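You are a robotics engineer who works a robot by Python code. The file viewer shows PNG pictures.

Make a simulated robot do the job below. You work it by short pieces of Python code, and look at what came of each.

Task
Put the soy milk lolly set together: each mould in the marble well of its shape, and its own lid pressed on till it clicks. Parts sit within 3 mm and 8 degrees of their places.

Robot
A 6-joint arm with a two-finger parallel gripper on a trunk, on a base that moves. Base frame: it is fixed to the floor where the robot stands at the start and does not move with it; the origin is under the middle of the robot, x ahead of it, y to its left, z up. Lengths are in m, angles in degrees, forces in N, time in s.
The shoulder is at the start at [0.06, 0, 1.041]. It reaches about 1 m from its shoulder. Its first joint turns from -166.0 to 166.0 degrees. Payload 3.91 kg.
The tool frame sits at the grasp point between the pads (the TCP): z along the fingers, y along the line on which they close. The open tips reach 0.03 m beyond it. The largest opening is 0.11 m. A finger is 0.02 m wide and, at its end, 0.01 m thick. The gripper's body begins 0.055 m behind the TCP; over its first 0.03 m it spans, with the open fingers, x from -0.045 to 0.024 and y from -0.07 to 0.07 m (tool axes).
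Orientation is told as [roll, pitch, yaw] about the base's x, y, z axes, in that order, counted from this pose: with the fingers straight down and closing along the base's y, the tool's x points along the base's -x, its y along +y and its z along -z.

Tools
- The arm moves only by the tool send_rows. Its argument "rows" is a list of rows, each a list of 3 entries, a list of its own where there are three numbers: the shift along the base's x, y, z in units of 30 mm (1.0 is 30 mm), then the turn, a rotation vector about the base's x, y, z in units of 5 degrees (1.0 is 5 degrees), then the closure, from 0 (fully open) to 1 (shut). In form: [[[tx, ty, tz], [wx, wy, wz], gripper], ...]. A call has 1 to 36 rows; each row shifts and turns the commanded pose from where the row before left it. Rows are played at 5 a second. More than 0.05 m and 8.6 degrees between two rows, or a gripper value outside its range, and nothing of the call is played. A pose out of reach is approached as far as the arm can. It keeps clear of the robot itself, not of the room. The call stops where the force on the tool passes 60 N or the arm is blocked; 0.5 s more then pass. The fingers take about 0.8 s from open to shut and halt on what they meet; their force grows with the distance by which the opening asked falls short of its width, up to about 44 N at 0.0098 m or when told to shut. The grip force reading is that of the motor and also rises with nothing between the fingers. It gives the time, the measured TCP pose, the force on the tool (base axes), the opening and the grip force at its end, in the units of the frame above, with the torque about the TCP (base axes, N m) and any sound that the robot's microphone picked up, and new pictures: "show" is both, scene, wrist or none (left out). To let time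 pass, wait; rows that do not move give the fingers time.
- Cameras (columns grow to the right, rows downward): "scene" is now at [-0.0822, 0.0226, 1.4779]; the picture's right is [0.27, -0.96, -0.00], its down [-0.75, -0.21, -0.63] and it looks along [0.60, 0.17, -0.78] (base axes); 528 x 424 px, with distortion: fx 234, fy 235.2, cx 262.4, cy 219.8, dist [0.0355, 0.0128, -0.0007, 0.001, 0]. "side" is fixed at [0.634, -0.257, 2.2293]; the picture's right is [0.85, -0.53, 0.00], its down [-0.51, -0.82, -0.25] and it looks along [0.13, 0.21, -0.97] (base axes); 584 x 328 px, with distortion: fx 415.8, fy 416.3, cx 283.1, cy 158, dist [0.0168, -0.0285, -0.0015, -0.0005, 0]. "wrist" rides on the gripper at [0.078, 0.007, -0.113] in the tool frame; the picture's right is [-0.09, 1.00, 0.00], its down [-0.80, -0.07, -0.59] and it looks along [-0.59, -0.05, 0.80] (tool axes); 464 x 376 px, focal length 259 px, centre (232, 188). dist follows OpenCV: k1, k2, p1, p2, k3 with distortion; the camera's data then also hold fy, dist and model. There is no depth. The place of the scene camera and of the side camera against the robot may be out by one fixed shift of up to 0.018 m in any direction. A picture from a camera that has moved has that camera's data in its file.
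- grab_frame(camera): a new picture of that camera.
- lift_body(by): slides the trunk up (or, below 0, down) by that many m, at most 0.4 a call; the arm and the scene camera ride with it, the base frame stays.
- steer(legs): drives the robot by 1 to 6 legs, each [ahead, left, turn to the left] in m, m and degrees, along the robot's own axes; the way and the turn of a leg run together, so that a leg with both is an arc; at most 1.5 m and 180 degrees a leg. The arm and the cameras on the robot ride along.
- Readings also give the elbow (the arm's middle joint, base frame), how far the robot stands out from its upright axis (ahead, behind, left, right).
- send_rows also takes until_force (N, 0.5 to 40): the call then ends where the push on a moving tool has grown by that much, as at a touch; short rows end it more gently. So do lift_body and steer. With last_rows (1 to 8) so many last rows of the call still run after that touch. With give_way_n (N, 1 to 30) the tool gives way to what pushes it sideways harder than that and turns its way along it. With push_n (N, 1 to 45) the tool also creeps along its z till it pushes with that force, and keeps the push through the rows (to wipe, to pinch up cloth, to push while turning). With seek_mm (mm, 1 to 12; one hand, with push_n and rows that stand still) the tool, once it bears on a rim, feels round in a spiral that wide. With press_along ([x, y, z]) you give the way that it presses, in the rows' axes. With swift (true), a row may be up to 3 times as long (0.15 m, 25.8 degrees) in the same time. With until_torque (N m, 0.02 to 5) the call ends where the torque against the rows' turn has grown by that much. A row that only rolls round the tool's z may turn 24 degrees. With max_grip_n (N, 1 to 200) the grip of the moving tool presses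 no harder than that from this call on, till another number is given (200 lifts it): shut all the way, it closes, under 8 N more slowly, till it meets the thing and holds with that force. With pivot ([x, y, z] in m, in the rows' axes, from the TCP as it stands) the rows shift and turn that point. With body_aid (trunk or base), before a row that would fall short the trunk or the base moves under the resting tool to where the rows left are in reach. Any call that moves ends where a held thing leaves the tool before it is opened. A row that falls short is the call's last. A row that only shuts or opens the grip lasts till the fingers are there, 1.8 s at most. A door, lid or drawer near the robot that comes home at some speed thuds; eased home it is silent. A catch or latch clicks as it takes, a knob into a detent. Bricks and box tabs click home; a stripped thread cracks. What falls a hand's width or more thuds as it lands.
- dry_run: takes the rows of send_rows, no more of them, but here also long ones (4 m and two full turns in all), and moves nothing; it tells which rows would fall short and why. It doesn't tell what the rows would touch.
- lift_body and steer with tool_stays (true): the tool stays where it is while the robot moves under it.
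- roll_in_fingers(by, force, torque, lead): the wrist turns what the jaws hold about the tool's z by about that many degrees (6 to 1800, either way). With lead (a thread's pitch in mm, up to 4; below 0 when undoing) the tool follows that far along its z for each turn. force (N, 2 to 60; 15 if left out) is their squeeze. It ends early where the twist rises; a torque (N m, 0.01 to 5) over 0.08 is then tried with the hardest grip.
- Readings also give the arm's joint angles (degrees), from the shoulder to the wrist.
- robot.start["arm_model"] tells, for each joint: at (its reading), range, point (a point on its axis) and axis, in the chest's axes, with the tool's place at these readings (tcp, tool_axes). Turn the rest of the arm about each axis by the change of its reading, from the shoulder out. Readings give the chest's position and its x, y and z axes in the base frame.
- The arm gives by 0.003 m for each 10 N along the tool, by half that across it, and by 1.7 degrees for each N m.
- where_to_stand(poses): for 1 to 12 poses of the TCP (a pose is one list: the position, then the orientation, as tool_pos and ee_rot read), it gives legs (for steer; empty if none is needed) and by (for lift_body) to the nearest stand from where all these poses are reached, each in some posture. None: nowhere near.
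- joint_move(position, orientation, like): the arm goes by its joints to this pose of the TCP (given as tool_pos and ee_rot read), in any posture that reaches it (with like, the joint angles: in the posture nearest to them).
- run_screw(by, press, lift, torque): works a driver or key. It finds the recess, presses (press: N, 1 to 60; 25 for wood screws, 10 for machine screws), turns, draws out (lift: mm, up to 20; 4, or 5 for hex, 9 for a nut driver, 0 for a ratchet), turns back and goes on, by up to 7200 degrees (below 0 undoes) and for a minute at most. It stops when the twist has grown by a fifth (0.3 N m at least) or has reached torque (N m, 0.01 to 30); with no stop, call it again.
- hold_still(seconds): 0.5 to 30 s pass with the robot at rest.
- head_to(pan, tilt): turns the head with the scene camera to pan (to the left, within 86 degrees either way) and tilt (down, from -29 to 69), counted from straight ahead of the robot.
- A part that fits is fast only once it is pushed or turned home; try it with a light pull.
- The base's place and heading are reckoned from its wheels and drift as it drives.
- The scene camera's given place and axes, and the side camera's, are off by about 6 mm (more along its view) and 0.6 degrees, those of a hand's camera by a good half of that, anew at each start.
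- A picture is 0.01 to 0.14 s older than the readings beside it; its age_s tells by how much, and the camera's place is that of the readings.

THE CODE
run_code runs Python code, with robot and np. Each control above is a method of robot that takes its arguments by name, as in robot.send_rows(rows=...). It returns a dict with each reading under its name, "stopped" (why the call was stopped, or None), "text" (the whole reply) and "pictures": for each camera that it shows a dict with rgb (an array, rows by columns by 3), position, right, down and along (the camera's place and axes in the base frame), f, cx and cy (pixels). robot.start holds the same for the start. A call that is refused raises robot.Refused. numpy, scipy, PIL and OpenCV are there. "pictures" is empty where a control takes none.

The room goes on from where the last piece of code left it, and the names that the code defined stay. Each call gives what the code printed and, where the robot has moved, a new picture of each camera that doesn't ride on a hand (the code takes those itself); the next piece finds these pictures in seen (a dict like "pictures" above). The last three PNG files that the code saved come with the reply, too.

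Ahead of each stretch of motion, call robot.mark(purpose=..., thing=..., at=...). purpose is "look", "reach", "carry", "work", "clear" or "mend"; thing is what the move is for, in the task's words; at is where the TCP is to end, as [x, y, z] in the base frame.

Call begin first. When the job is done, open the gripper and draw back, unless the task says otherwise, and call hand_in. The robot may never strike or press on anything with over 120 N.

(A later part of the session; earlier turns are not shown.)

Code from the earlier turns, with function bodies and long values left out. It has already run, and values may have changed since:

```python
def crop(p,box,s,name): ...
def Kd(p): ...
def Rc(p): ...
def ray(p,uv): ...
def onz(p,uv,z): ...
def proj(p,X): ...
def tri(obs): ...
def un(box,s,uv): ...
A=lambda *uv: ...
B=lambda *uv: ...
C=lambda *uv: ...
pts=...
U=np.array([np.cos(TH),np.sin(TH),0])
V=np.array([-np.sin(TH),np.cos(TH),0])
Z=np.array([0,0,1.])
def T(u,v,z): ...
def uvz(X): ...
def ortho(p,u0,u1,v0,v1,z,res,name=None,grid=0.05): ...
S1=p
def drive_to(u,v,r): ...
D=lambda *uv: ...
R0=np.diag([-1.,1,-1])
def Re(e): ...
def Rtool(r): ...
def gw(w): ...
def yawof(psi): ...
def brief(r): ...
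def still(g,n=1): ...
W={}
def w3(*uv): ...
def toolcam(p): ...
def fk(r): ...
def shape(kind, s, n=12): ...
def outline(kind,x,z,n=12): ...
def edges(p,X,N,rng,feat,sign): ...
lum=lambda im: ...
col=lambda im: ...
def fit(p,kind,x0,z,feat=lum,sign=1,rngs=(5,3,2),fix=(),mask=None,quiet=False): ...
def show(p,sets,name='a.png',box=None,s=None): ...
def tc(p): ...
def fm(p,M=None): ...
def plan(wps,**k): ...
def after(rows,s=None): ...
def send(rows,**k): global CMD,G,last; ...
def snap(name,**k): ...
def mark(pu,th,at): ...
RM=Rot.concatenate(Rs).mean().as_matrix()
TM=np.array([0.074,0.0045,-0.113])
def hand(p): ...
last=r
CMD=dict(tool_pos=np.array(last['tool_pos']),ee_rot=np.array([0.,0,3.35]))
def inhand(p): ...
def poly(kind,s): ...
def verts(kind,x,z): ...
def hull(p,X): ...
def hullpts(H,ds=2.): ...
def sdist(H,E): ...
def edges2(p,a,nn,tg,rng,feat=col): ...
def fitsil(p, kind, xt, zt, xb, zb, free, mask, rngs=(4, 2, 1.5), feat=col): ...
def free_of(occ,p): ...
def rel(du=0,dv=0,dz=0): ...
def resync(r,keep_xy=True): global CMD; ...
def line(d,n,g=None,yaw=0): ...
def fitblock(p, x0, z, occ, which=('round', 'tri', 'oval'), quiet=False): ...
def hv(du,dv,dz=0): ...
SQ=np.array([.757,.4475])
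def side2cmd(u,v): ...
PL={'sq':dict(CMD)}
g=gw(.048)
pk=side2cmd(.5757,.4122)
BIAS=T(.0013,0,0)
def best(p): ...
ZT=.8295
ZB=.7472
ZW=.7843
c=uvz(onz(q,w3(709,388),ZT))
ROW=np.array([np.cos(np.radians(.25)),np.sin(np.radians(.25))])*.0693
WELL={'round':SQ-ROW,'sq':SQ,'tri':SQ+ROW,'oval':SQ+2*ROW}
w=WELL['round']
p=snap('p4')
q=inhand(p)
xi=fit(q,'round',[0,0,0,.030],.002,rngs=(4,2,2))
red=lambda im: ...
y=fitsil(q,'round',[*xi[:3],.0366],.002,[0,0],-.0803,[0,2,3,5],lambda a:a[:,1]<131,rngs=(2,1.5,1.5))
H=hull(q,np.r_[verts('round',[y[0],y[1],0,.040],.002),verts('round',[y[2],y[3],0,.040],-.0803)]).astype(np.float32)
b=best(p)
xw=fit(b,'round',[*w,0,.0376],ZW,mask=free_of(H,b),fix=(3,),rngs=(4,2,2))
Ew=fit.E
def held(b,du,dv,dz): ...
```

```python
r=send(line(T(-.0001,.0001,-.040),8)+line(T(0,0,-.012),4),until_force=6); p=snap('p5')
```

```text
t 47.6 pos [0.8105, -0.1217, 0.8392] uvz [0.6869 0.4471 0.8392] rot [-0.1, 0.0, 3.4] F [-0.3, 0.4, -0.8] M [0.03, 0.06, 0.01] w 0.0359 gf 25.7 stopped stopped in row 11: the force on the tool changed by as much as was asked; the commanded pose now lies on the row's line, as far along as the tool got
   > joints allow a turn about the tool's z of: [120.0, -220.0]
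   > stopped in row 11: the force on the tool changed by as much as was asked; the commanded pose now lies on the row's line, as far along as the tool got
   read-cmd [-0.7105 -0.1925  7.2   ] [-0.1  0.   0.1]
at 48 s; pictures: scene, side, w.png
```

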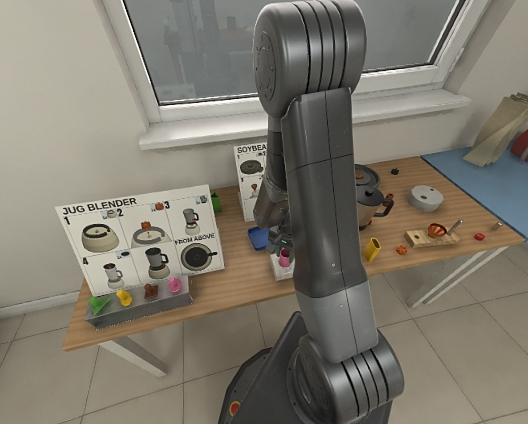

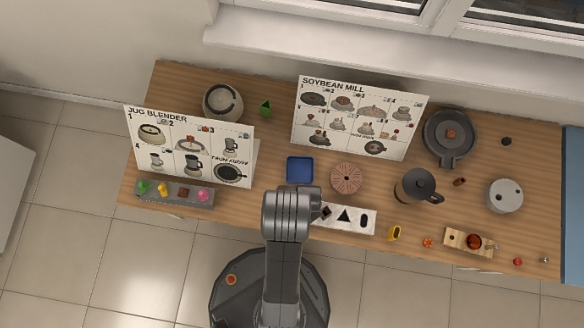

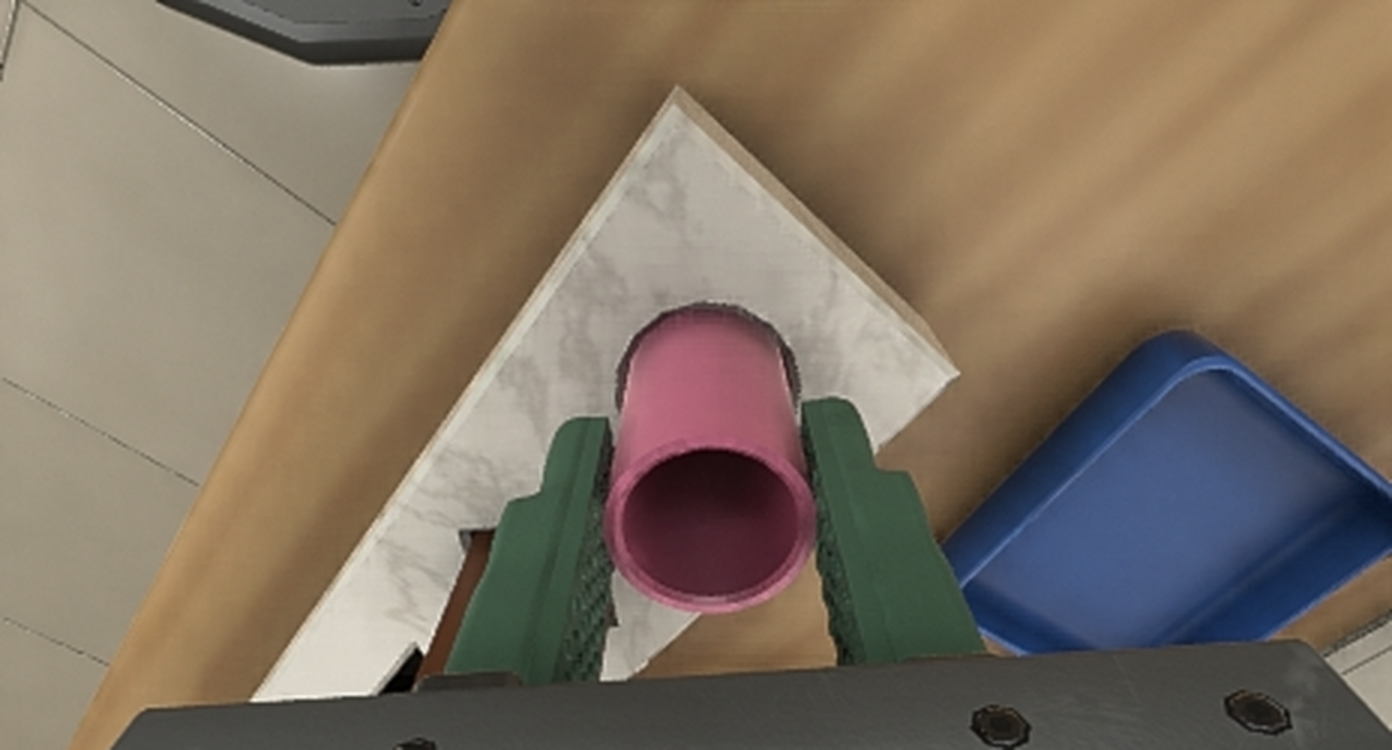

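```python
resync(last); PL['round']=dict(CMD)
tcp0=np.array([0.2223,-0.4179,0.9976])
def box(x0,x1,y0,y1,z):
    t=np.linspace(0,1,12); c=np.array([[x0,y0,z],[x1,y0,z],[x1,y1,z],[x0,y1,z],[x0,y0,z]])
    return np.vstack([a+(b-a)*t[:,None] for a,b in zip(c[:-1],c[1:])])
show(S1,[tcp0+box(-.045,.024,-.07,.07,-.07)@R0.T,tcp0+box(.06,.10,-.04,.05,-.12)@R0.T,tcp0+np.array([[0,.06,.03],[0,-.06,.03],[0,0,-.205]])@R0.T],box=(295,145,410,280),s=7)
sc=robot.grab_frame(camera='scene')['pictures']['scene']
print('cardJ BR',uvz(tri([(best(W['p1']),w3(1073,153)),(best(W['p3']),w3(1151,205))])[0]),uvz(onz(best(W['p3']),w3(1151,205),.75)))
for k in ('cardJ_TR','cardJ_BR','cardS_TL'):
    z=tri(pts[k])[0][2]-.008; c=uvz(onz(*pts[k][0],z)); print(k,side2cmd(*c[:2]),z)
c=uvz(onz(*A(903,413),.752)); print('cardS_BL',side2cmd(*c[:2]))
crop(W['p5'],(0,0,464,376),2,'b.png')
```

```text
cardJ BR [0.4824 0.4949 0.7481] [0.4829 0.4939 0.75  ]
cardJ_TR [0.4852 0.6464] 1.008588434607069
cardJ_BR [0.4858 0.4939] 0.752492440453193
cardS_TL [0.5943 0.8414] 1.0059761559673819
cardS_BL [0.5967 0.6897]
at 48 s; pictures: a.png, b.png
```

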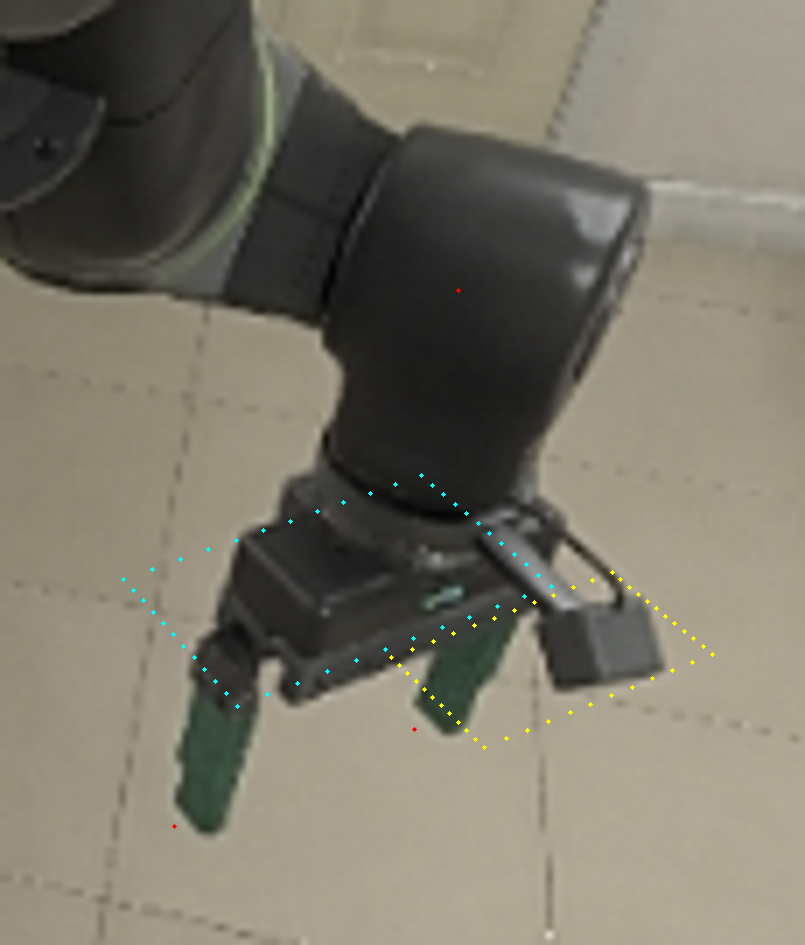

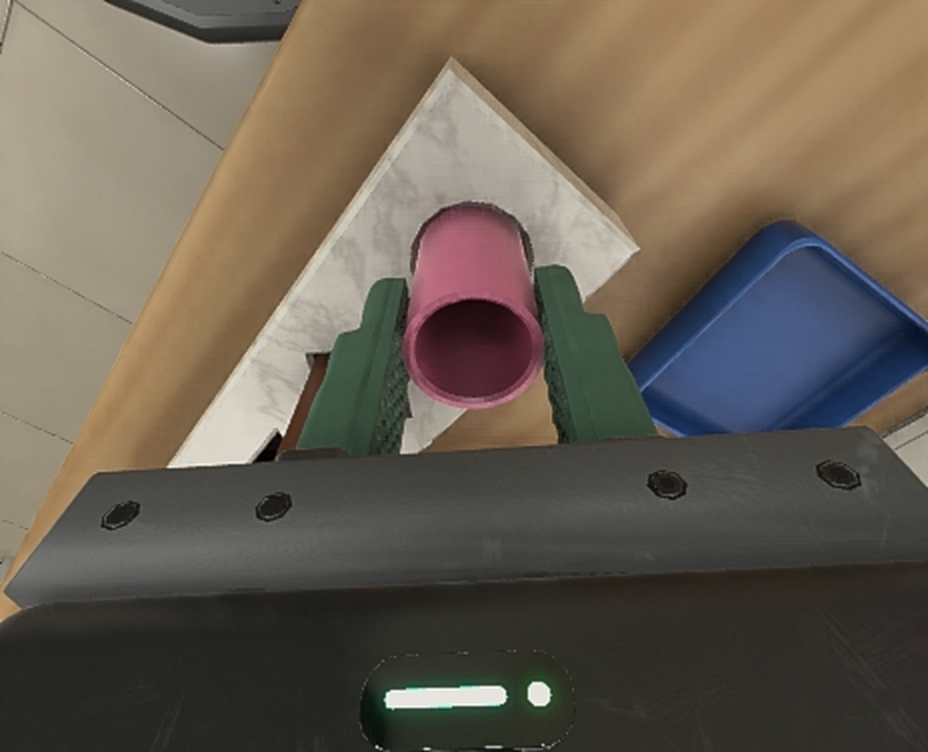

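```python
def quad(a,b,c,n=40):
    a,b,c=map(np.array,(a,b,c)); s,t=np.meshgrid(np.linspace(0,1,n),np.linspace(0,1,n)); Q=a+s.reshape(-1,1)*(b-a)+t.reshape(-1,1)*(c-a)
    return Q[:,:1]*U+Q[:,1:2]*V+Q[:,2:]*Z
def cyl(u,v,rad,z0,z1):
    a,z=np.meshgrid(np.linspace(0,6.283,40),np.linspace(z0,z1,12)); return np.array([T(u+rad*np.cos(x),v+rad*np.sin(x),y) for x,y in zip(a.ravel(),z.ravel())])
OB={'cardJ':quad((.486,.494,.75),(.068,.492,.75),(.486,.648,1.012)),'cardS':quad((.594,.689,.75),(1.008,.689,.75),(.594,.842,1.012)),
'sill':quad((.26,.895,.98),(1.5,.895,.98),(.26,.895,1.025),60),'blender':cyl(.332,.785,.075,.75,.85),'jug':cyl(1.035,.583,.06,.75,.925)}
def dbox(Q,lo,hi): return np.linalg.norm(np.maximum(0,np.maximum(np.array(lo)-Q,Q-np.array(hi))),axis=1).min()
def dseg(Q,a,b):
    t=np.clip((Q-a)@(b-a)/((b-a)@(b-a)),0,1); return np.linalg.norm(Q-a-t[:,None]*(b-a),axis=1).min()
def clearance(rows,hang=0.03,start=None):
    out={}; sh=np.array(last['chest position'])+[.06,0,0]
    for i in range(len(rows)+1):
        s=after(rows[:i],start); R=Re(s['ee_rot']).as_matrix()@R0; pos=s['tool_pos']; wr=pos+[0,0,.205]
        d=sh-wr; L=np.linalg.norm(d); hd=d*[1,1,0]/np.hypot(*d[:2]); el=np.arcsin(d[2]/L)+np.arccos(np.clip((.369**2+L*L-.433**2)/(2*.369*L),-1,1))-np.radians(7.2)
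        fa=wr+.3*(hd*np.cos(el)+Z*np.sin(el))
        for k,Q in OB.items():
            Tq=(Q-pos)@R
            for part,dd in dict(body=dbox(Tq,(-.045,-.07,-.14),(.03,.07,-.055)),cam=dbox(Tq,(.03,-.02,-.16),(.11,.035,-.095)),fing=dbox(Tq,(-.024,-.048,-.055),(.024,.048,hang)),
                wrist=dseg(Q,pos+[0,0,.14],wr)-.055,fore=dseg(Q,wr,fa)-.05).items():
                if dd<out.get((k,part),(9,))[0]: out[(k,part)]=(round(float(dd),3),i)
    print({k:v for k,v in out.items() if v[0]<.06})
gc=side2cmd(.4924,.7635); gt=gc+.00655*np.array([np.cos(np.radians(200)),np.sin(np.radians(200))]); print(gc,gt)
s0=dict(tool_pos=rel(0,0,.047),ee_rot=CMD['ee_rot'])
wp=[(T(.665,.50,.96),yawof(62),gw(.055)),(T(.575,.68,1.0),yawof(100),gw(.066)),(T(gt[0]+.006,gt[1]-.008,.985),yawof(110),None),(T(*gt,.885),None,None)]
rows=plan(wp+[(T(*gt,.8275),None,None)],start=s0,blend=.025); print(len(rows)); clearance(rows,start=s0)
print(robot.dry_run(rows=line(T(0,0,.047),2)+rows)['text'])
```

```text
[0.4891 0.7899] [0.4829 0.7876]
17
{('cardJ', 'body'): (0.043, 9), ('cardJ', 'cam'): (0.023, 14), ('cardJ', 'fing'): (0.037, 9), ('cardJ', 'fore'): (0.028, 17), ('cardS', 'body'): (0.035, 16), ('cardS', 'fing'): (0.046, 11), ('cardS', 'wrist'): (0.059, 17), ('sill', 'body'): (0.041, 15), ('sill', 'wrist'): (0.053, 17), ('sill', 'fore'): (0.058, 17), ('blender', 'body'): (0.033, 17), ('blender', 'fing'): (0.024, 17)}
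every row is in reach
at 48 s; pictures: scene, side
```

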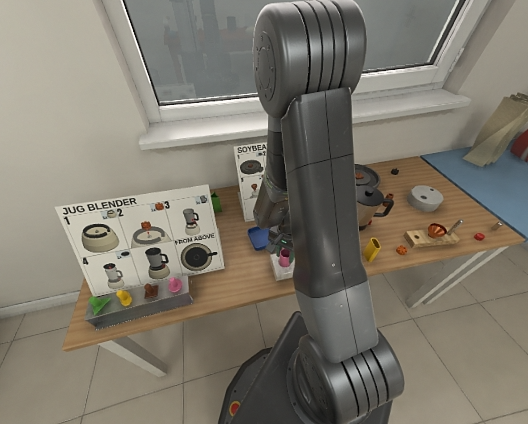

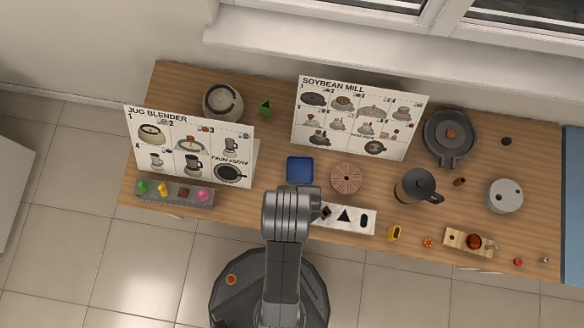

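```python
mark('clear','round mould',rel(0,0,.047))
G=gw(.05)
r=send(still(G)+plan([(rel(0,0,.047),None,None)],step=.035,ramp=2)); snap('p6',fn='a.png')
mark('reach','triangular mould',T(*gt,.8275))
wp[-1]=(T(*gt,.895),None,None)
r=send(plan(wp,blend=.025)); p=snap('g1'); print(r['joint angles'],r['elbow'],r['chest position'])
```

```text
t 49.2 pos [0.8094, -0.1217, 0.8873] uvz [0.6861 0.4464 0.8873] rot [-0.1, 0.0, 3.4] F [0.5, -0.4, 0.5] M [0.02, 0.03, 0.0] w 0.0498 gf 0.0 stopped None
   > joints allow a turn about the tool's z of: [120.0, -220.0]
   read-cmd [-1.5331 -0.9228  1.0438] [-0.1  0.   0.1]
t 52.9 pos [0.8833, 0.2688, 0.8941] uvz [0.4821 0.7875 0.8941] rot [-0.2, -0.2, 68.3] F [0.8, -0.4, 0.1] M [0.02, 0.01, 0.0] w 0.0657 gf 0.1 stopped None
   > joints allow a turn about the tool's z of: [170.0, -170.0]
   read-cmd [-0.8758 -0.1582 -0.9   ] [-0.2 -0.2 -0.1]
[-68.0, 67.4, 0.0, 39.1, -0.1, 73.1, 0.2] [0.7013, -0.0174, 1.2514] [0.5005, -0.3675, 1.0415]
at 53 s; pictures: scene, side, a.png, w.png
```

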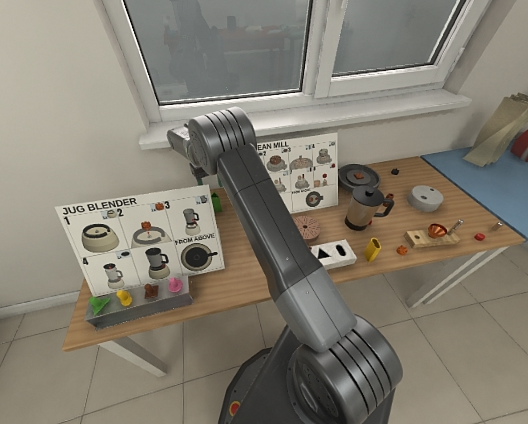

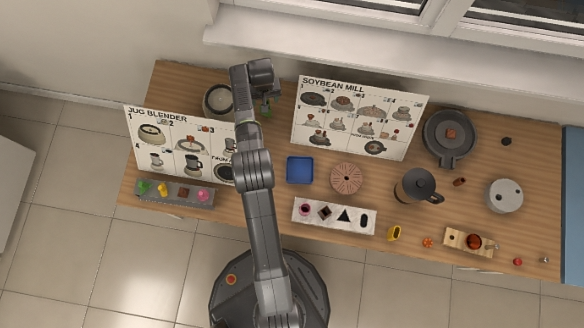

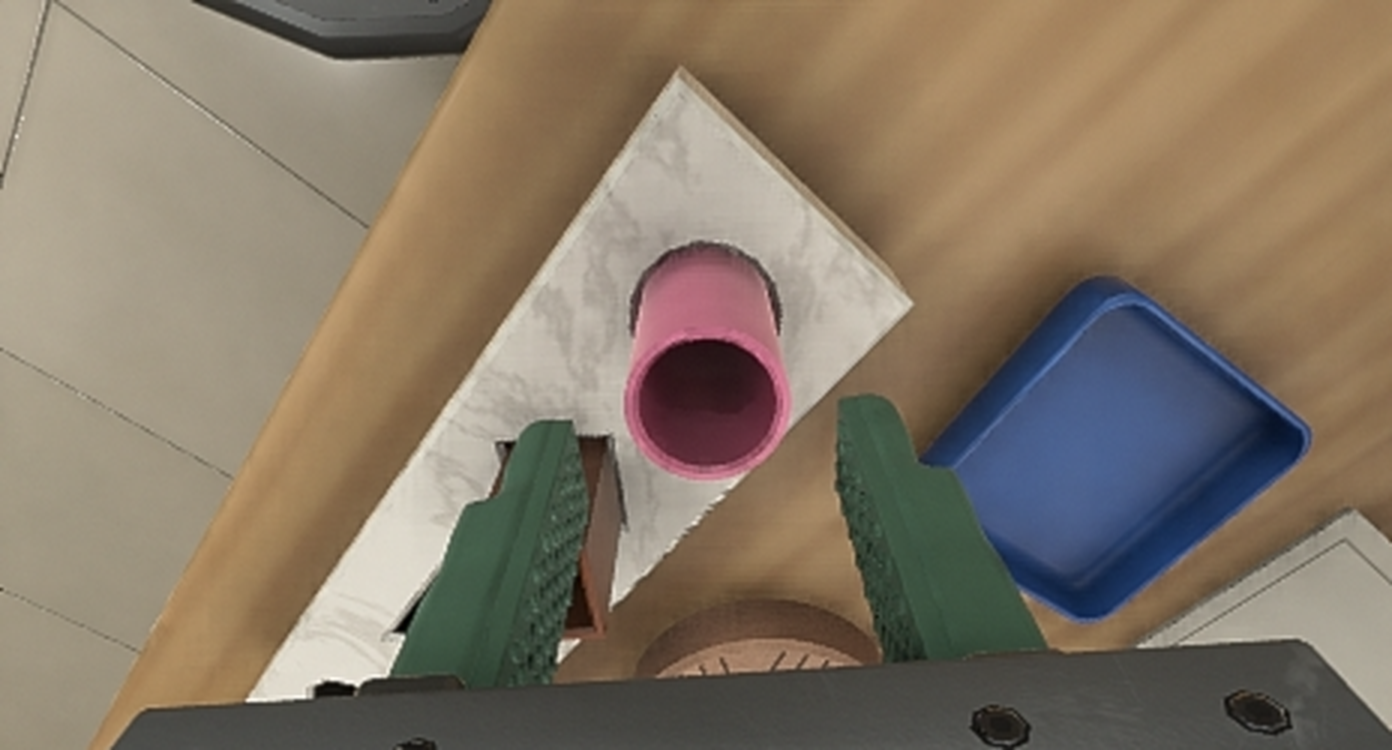

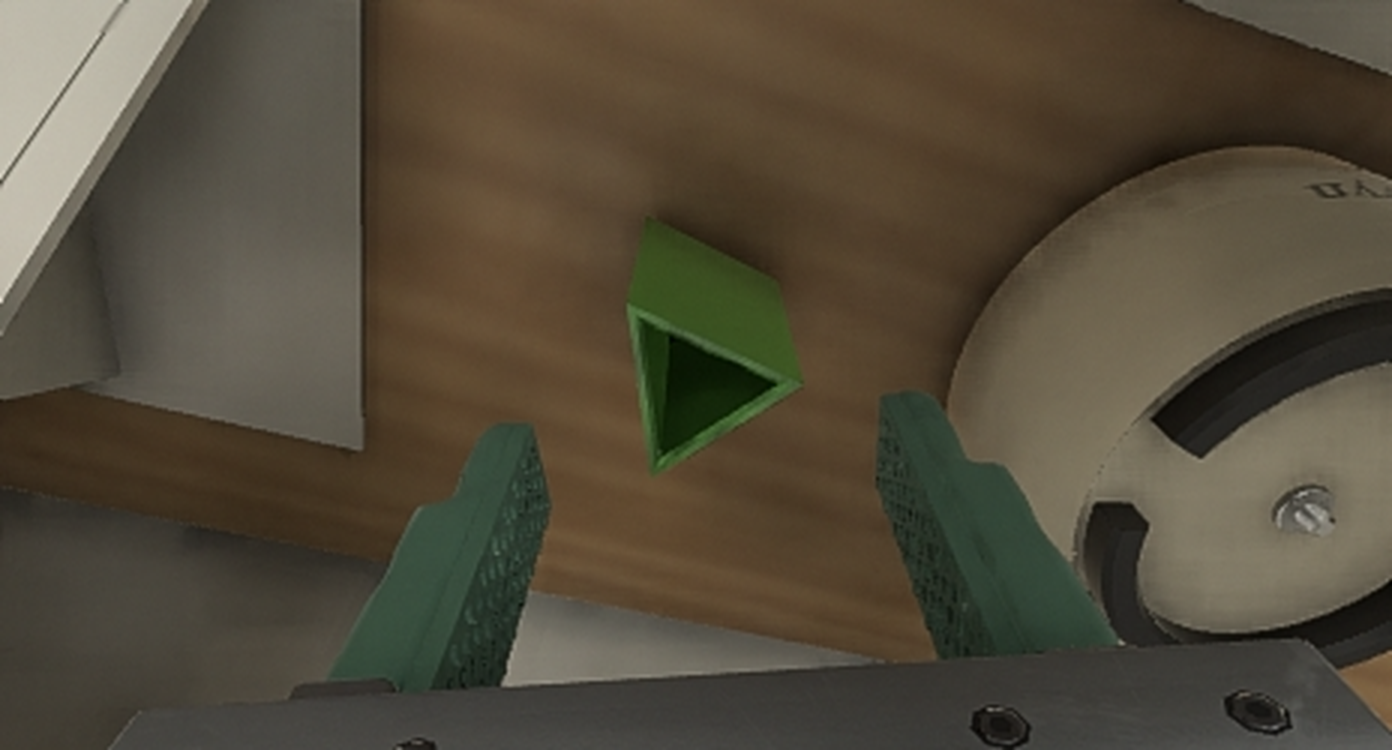

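```python
b=best(W['g1'])
c=np.array([uvz(onz(b,w3(*a),ZT)) for a in[(627,305),(804,383),(652,478)]]); print(c,c.mean(0))
grn=lambda im:im[...,1]-im[...,0]
y=fitsil(b,'tri',[*c.mean(0)[:2],200,.0266],ZT,c.mean(0),ZB,[0,1,2,3,4,5],lambda a:a[:,1]<200,rngs=(3,1.5,1.5))
xi=fit(b,'tri',[y[0],y[1],y[4],.020],ZT,rngs=(1.5,1.5))
show(b,[outline('tri',xi,ZT)[0],fitsil.H])
gt=y[:2]+y[5]/4*np.array([np.cos(np.radians(y[4])),np.sin(np.radians(y[4]))]); print(gt)
print('cardS edge',[uvz(o+v*(.594-o@U)/(v@U)) for o,v in [ray(b,w3(198,0)),ray(b,w3(0,308))]])
```

```text
[[0.5044 0.7767 0.8295]
 [0.4588 0.7843 0.8295]
 [0.4887 0.8198 0.8295]] [0.484  0.7936 0.8295]
sil tri top [0.4843 0.7935] bot [0.4843 0.7931] ang 199.49 size [0.0269] med 0.11
tri z 0.8295 x [  0.4852   0.793  199.4677   0.0218] n 36 med 0.12
[0.4779 0.7912]
cardS edge [array([0.594 , 0.742 , 0.8275]), array([0.594 , 0.7795, 0.8927])]
at 53 s; pictures: a.png
```

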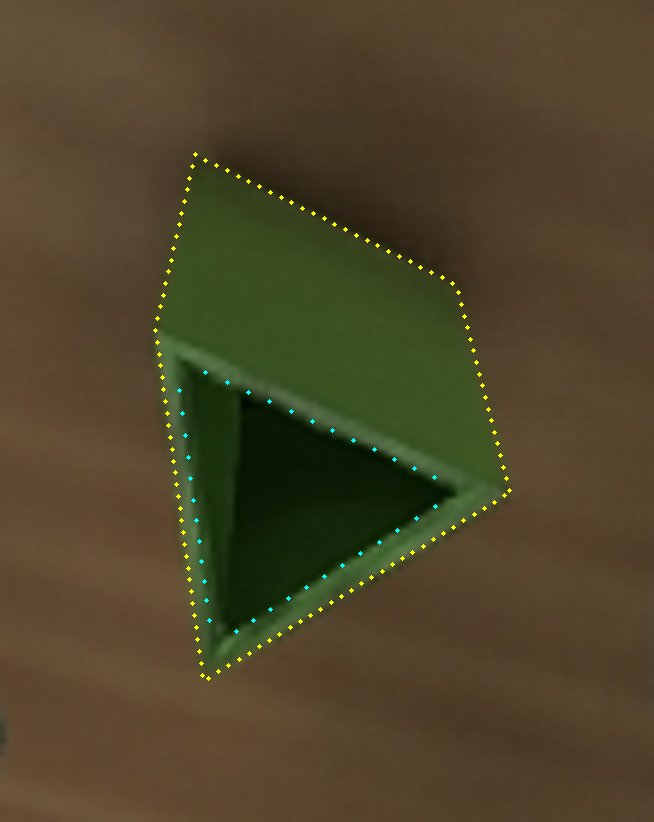

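```python
rows=plan([(T(*gt,.8275),yawof(109.6),gw(.06))],step=.022,ramp=2); clearance(rows)
r=send(rows); p=snap('g2')
q=inhand(p)
y=fitsil(q,'tri',[.0067,0,180,.0267],.002,[.0067,0],-.0803,[0,1,2,3,4,5],lambda a:a[:,1]<215,rngs=(4,2,1.5))
if np.hypot(y[0]-.0067,y[1])<.0025 and abs(y[5]-.0267)<.0012 and abs(y[4]-180)<2:
    r=send(still(1.0),max_grip_n=25); p=snap('g3')
```

```text
{('cardJ', 'cam'): (0.024, 0), ('cardJ', 'fore'): (0.028, 5), ('cardS', 'body'): (0.037, 2), ('cardS', 'fing'): (0.058, 0), ('sill', 'body'): (0.039, 4), ('sill', 'wrist'): (0.049, 5), ('sill', 'fore'): (0.054, 5), ('blender', 'body'): (0.033, 5), ('blender', 'fing'): (0.019, 5)}
t 54.4 pos [0.8819, 0.2748, 0.8268] uvz [0.477  0.791  0.8268] rot [-0.2, 0.0, 68.1] F [0.1, 0.6, 0.7] M [-0.01, 0.0, -0.01] w 0.0599 gf 0.1 stopped None
   > joints allow a turn about the tool's z of: [170.0, -170.0]
   read-cmd [-0.875  -0.2166 -0.7   ] [-0.2  0.   0.1]
sil tri top [0.0059 0.0002] bot [ 0.0056 -0.0005] ang 179.62 size [0.027] med 0.1
t 55.7 pos [0.8819, 0.2746, 0.827] uvz [0.4772 0.7909 0.827 ] rot [0.2, 0.0, 68.2] F [-0.7, -0.1, 1.8] M [0.05, 0.02, 0.0] w 0.04 gf 16.4 stopped None
   > mean force: [0.03, 0.02, -0.13]
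   > joints allow a turn about the tool's z of: [170.0, -170.0]
   read-cmd [-0.7422 -0.3661 -0.5   ] [0.2 0.  0.2]
at 56 s; pictures: scene, side, w.png
```

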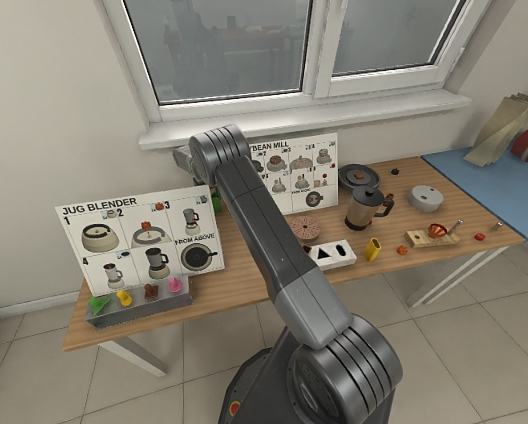

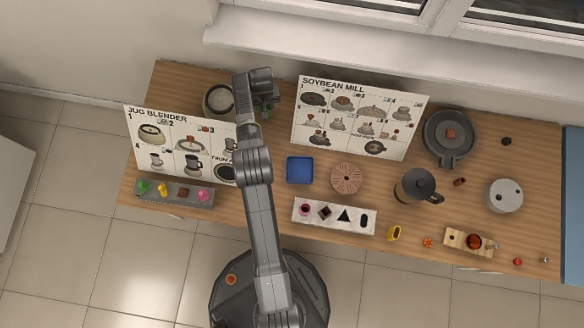

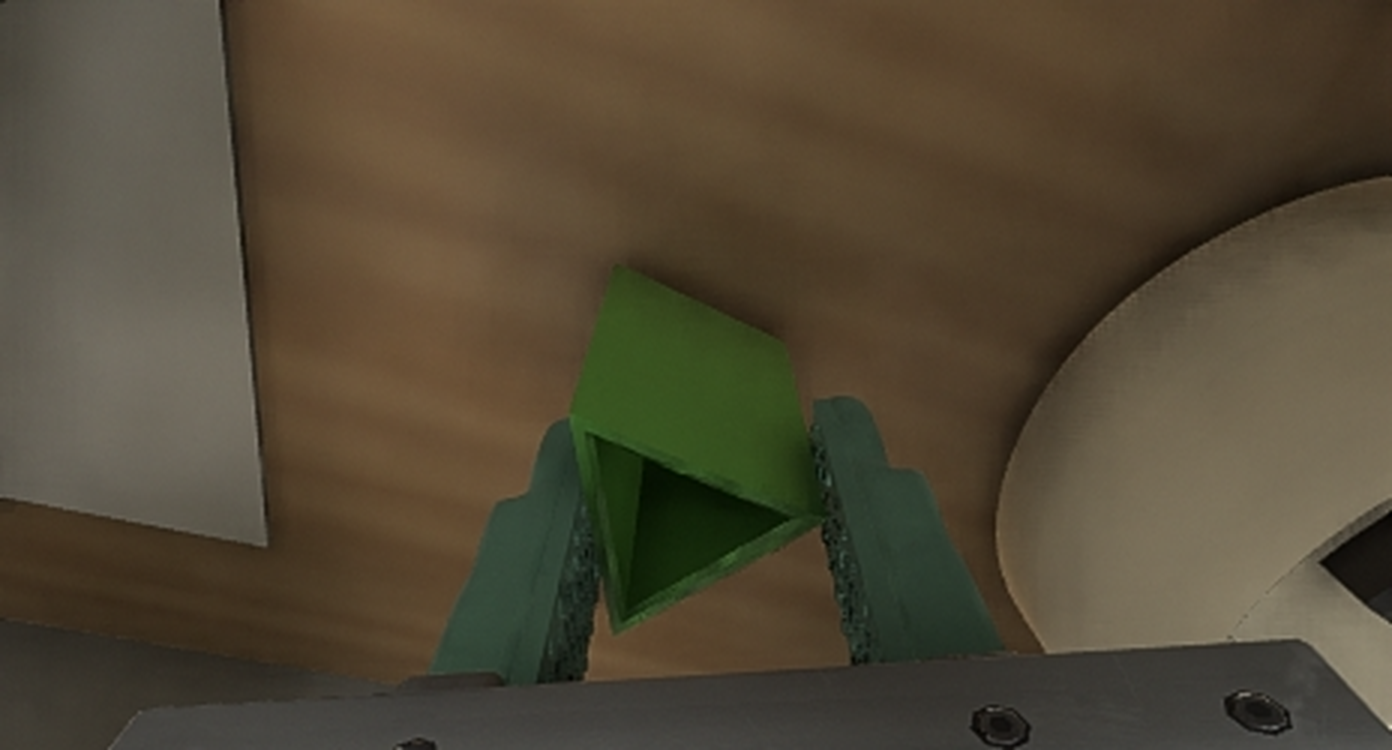

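```python
w=WELL['tri']; tp=w+.0066*np.array([np.cos(np.radians(210.3)),np.sin(np.radians(210.3))])
mark('carry','triangular mould',T(*tp,.838))
wp=[(T(*gt,.89),None,None),(T(gt[0]+.008,gt[1]-.008,.99),None,None),(T(.58,.68,1.005),yawof(112),None),(T(tp[0]-.01,tp[1]+.02,.96),yawof(120.3),None),(T(*tp,.89),None,None)]
rows=plan(wp,blend=.022); clearance(rows,hang=.082)
r=send(rows); p=snap('g4')
q=inhand(p)
y=fitsil(q,'tri',[.0067,0,180,.0267],.002,[.0067,0],-.0803,[0,1,2,3,4,5],lambda a:(a[:,1]<131)|((a[:,1]>178)&(a[:,0]<265)&(a[:,0]>200)),rngs=(3,2,1.5))
xi=fit(q,'tri',[y[0],y[1],y[4],.021],.002,rngs=(1.5,1.5))
H=hull(q,np.r_[verts('tri',[y[0],y[1],y[4],.031],.002),verts('tri',[y[2],y[3],y[4],.031],-.0803)]).astype(np.float32)
b=best(p)
print('foot',held(b,y[2],y[3],-.0803),'top',held(b,y[0],y[1],.002),b['e'])
show(b,[outline('tri',[*w,90.3,.0277],ZW)[0],fitsil.H])
```

```text
{('cardJ', 'body'): (0.048, 8), ('cardJ', 'cam'): (0.027, 3), ('cardJ', 'fing'): (0.04, 8), ('cardJ', 'fore'): (0.028, 0), ('cardS', 'body'): (0.04, 0), ('cardS', 'fing'): (0.028, 7), ('sill', 'body'): (0.038, 1), ('sill', 'wrist'): (0.049, 0), ('sill', 'fore'): (0.054, 0), ('blender', 'body'): (0.033, 0), ('blender', 'fing'): (0.019, 2)}
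t 60.3 pos [0.9083, -0.2119, 0.8894] uvz [0.8199 0.4446 0.8894] rot [0.0, -0.1, 78.8] F [0.5, 0.4, -0.6] M [0.01, 0.02, 0.02] w 0.0397 gf 26.3 stopped None
   > joints allow a turn about the tool's z of: [210.0, -120.0]
   read-cmd [-0.69    0.1133 -0.6   ] [ 0.  -0.1  0.1]
sil tri top [ 0.0057 -0.0024] bot [ 0.0065 -0.0007] ang 179.55 size [0.0266] med 0.09
tri z 0.002 x [  0.0064  -0.001  179.5698   0.0209] n 36 med 0.06
foot [0.8265 0.4473 0.8096] top [0.8267 0.4454 0.8919] [ 0.0175 -0.0681 78.7452]
at 60 s; pictures: scene, side, w.png, a.png
```

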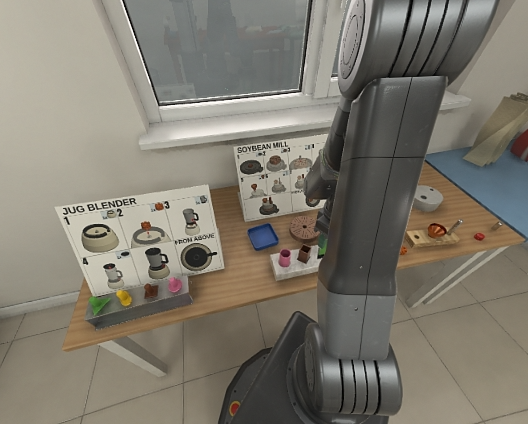

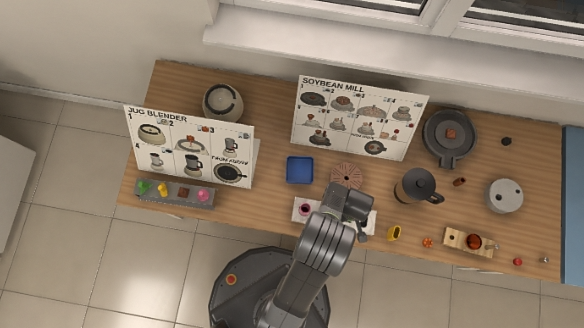

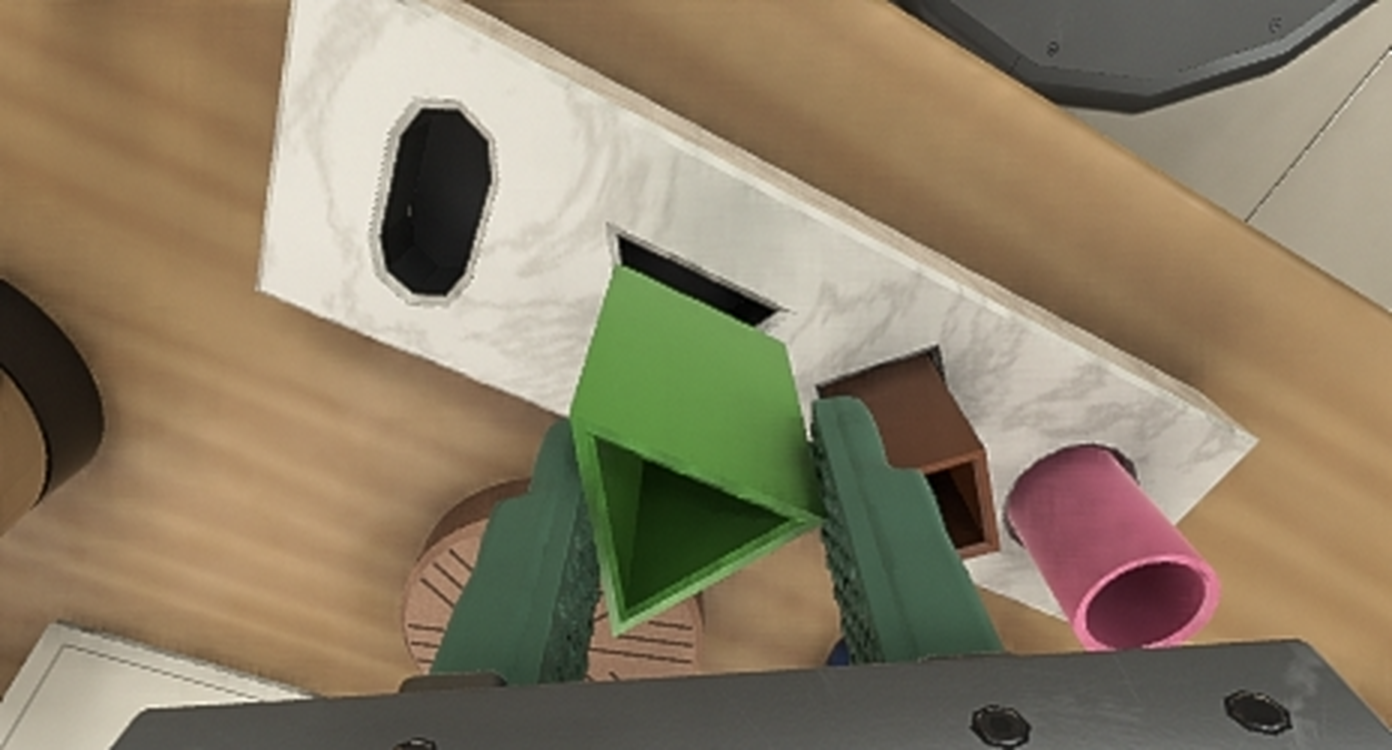

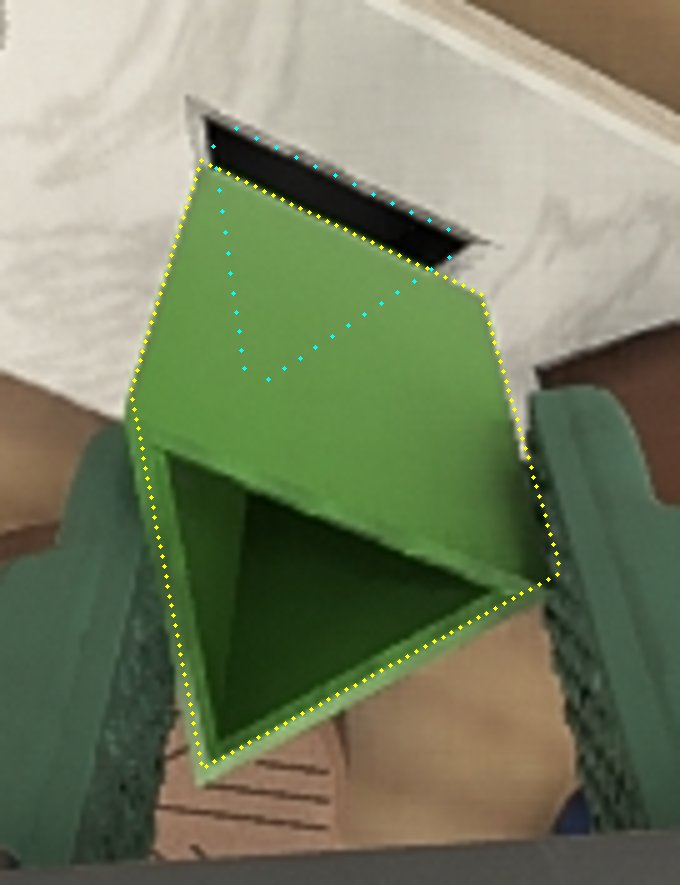

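```python
for z in (ZW-.002,ZW,ZW+.002):
    x,o=fitblock(b,[*SQ,.25,.0693],z,H,which=('tri','oval')); print(o['tri'],o['oval'])
xw=fit(b,'tri',[*w,90.3,.0277],ZW,mask=free_of(H,b),rngs=(3,2,1.5))
xo=fit(b,'oval',[*WELL['oval'],90.3,.0223,.0467],ZW,rngs=(3,2,1.5))
xp=fit(b,'round',[*WELL['round'],0,.0303],.8405,rngs=(4,2,1.5),mask=lambda X,N,E:E[:,1]<213)
show(b,[outline('tri',xw,ZW)[0],outline('oval',xo,ZW)[0],outline('round',xp,.8405)[0]])
```

```text
block z 0.7823 [0.7564 0.4489 0.2241 0.0703] ex 0.00069 n 61 med 0.1
[ 0.8267  0.4492 90.2241  0.0287] [ 0.897   0.4495 90.2241  0.0233  0.048 ]
block z 0.7843 [0.7572 0.4483 0.2159 0.0697] ex 0.00068 n 61 med 0.1
[ 0.8269  0.4486 90.2159  0.0284] [ 0.8966  0.4488 90.2159  0.0231  0.0475]
block z 0.7863 [0.7581 0.4477 0.2122 0.0691] ex 0.00067 n 61 med 0.1
[ 0.8272  0.4479 90.2122  0.0281] [ 0.8962  0.4482 90.2122  0.0229  0.0471]
tri z 0.7843 x [63046.3426 36698.5878    90.1377 72961.0673] n 5 med 0.13
oval z 0.7843 x [ 0.8966  0.4488 90.2719  0.0231  0.0477] n 48 med 0.1
round z 0.8405 x [0.6871 0.448  0.     0.0306] n 38 med 0.09
at 60 s; pictures: a.png
```

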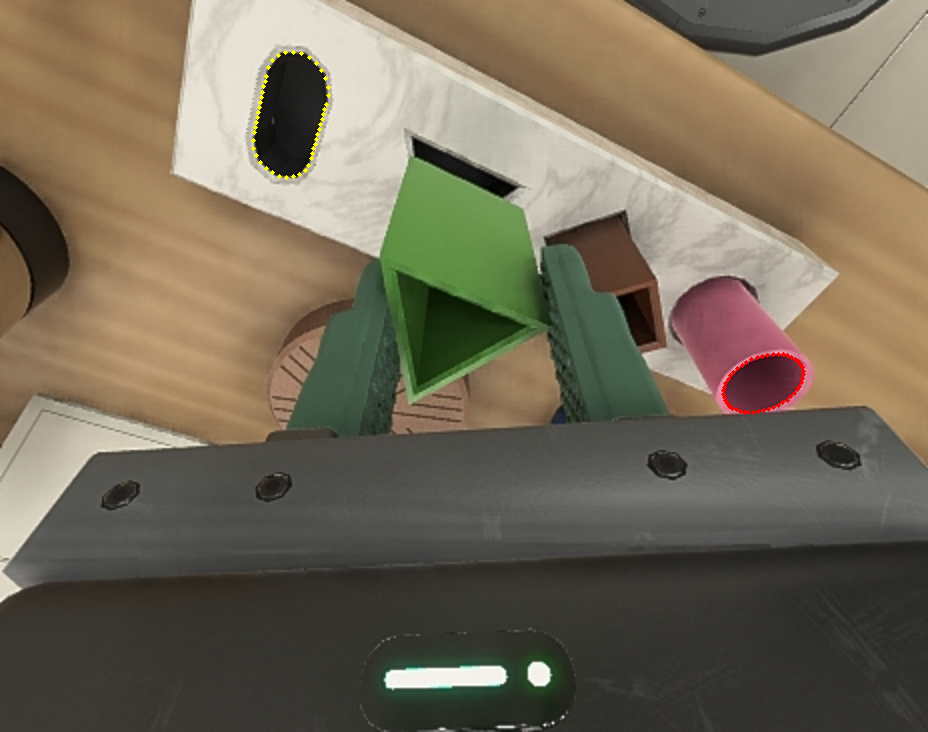

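```python
r=send(line(T(.0005,.0011,-.010),2,yaw=.3)+line(T(0,0,-.036),8)+line(T(0,0,-.012),4),until_force=6); p=snap('g5')
```

```text
t 63.5 pos [0.9092, -0.2113, 0.8389] uvz [0.8202 0.4456 0.8389] rot [0.0, -0.1, 78.8] F [1.5, -0.7, 0.5] M [0.0, -0.04, -0.02] w 0.0397 gf 26.4 stopped stopped in row 14: the force on the tool changed by as much as was asked; the commanded pose now lies on the row's line, as far along as the tool got
   > joints allow a turn about the tool's z of: [210.0, -120.0]
   > stopped in row 14: the force on the tool changed by as much as was asked; the commanded pose now lies on the row's line, as far along as the tool got
   read-cmd [-0.9153  0.0595  6.9   ] [ 0.  -0.1 -0.2]
at 64 s; pictures: scene, side, w.png
```

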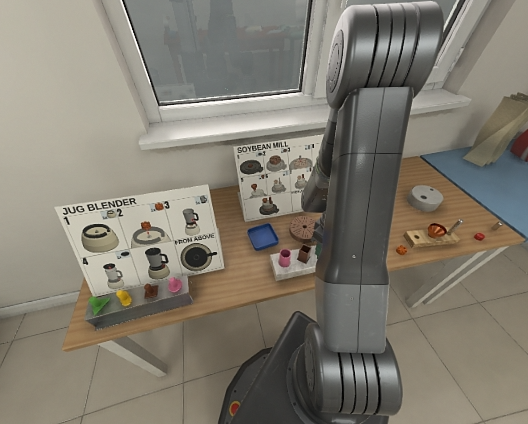

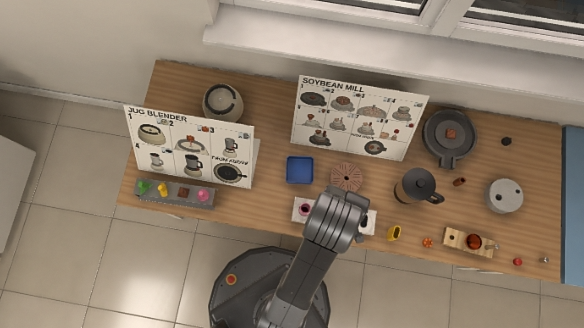

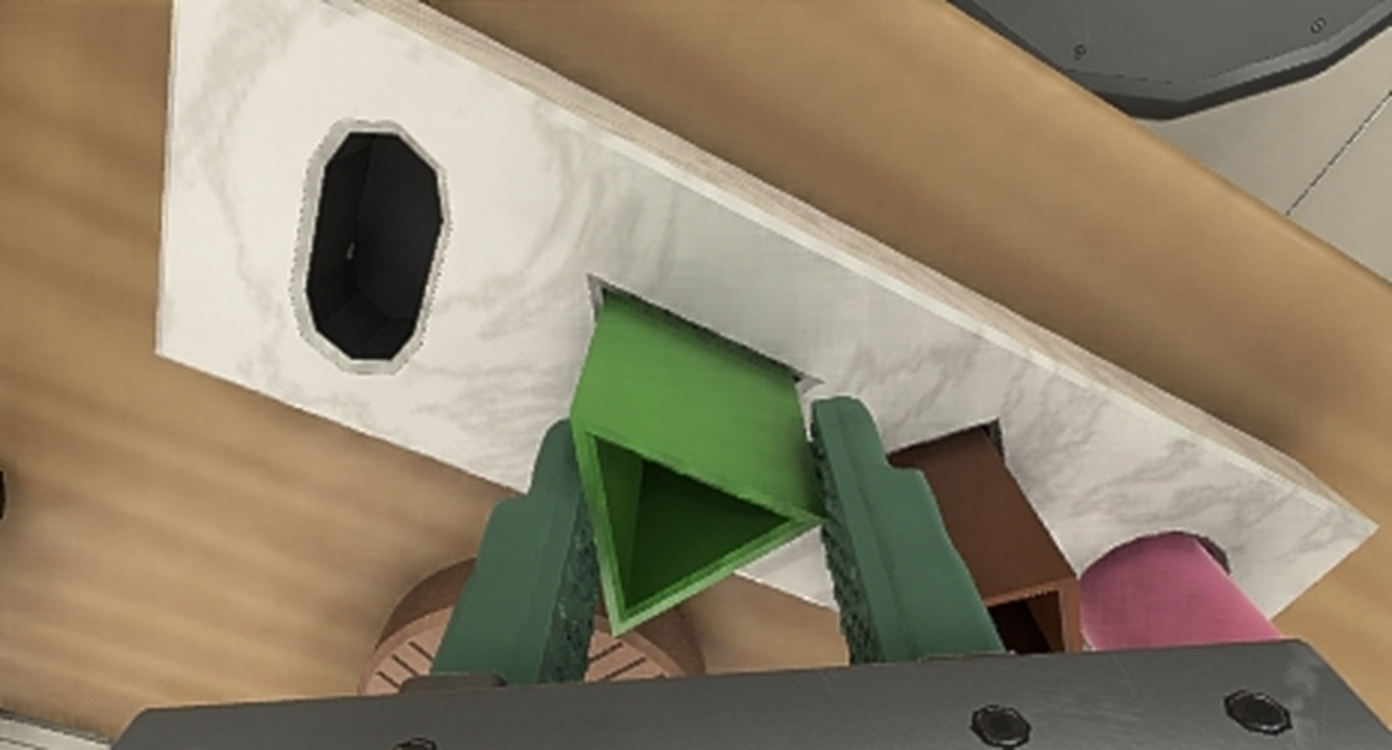

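```python
resync(last); PL['tri']=dict(CMD)
mark('clear','triangular mould',rel(0,0,.047))
G=gw(.05)
r=send(still(G)+plan([(rel(0,0,.047),None,None)],step=.035,ramp=2)); snap('g6',fn='a.png')
yl=np.array([1.0015,.423]); mark('reach','oval mould',T(*yl,.8275))
rows=plan([(rel(.03,0,.012),yawof(112),None),(T(yl[0]-.02,yl[1],.897),yawof(84),None),(T(*yl,.878),yawof(82.2),None)],step=.04); clearance(rows)
r=send(rows); p=snap('y1')
b=best(p)
xi=fit(b,'oval',[*yl,82.2,.0154,.040],ZT,rngs=(5,2,1.5))
y=fitsil(b,'oval',[*xi[:3],.0215,.046],ZT,xi,ZB,[0,1,2,3,4,5,6],lambda a:a[:,1]<200,rngs=(2,1.5,1.5))
show(b,[outline('oval',xi,ZT)[0],fitsil.H],'b.png')
```

```text
t 65.4 pos [0.9106, -0.211, 0.8858] uvz [0.821  0.4468 0.8858] rot [0.1, 0.1, 79.3] F [0.8, 0.2, 0.2] M [0.01, 0.01, 0.01] w 0.0498 gf 0.1 stopped None
   > joints allow a turn about the tool's z of: [210.0, -120.0]
   read-cmd [-0.0676  1.2133 -0.2383] [0.1 0.1 0.3]
{('jug', 'body'): (0.055, 5)}
t 68.0 pos [1.0295, -0.3474, 0.8783] uvz [1.0005 0.4237 0.8783] rot [-0.3, 0.1, 40.4] F [0.1, 0.5, -0.2] M [-0.01, -0.01, 0.01] w 0.0498 gf 0.0 stopped None
   > joints allow a turn about the tool's z of: [200.0, -140.0]
   read-cmd [-0.9939  0.727   0.3   ] [-0.3  0.1 -0.2]
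oval z 0.8295 x [ 1.0014  0.4228 82.7742  0.0155  0.0395] n 48 med 0.2
sil oval top [1.0015 0.4238] bot [1.0013 0.4228] ang 82.49 size [0.022  0.0456] med 0.13
at 68 s; pictures: scene, side, a.png, w.png, b.png
```

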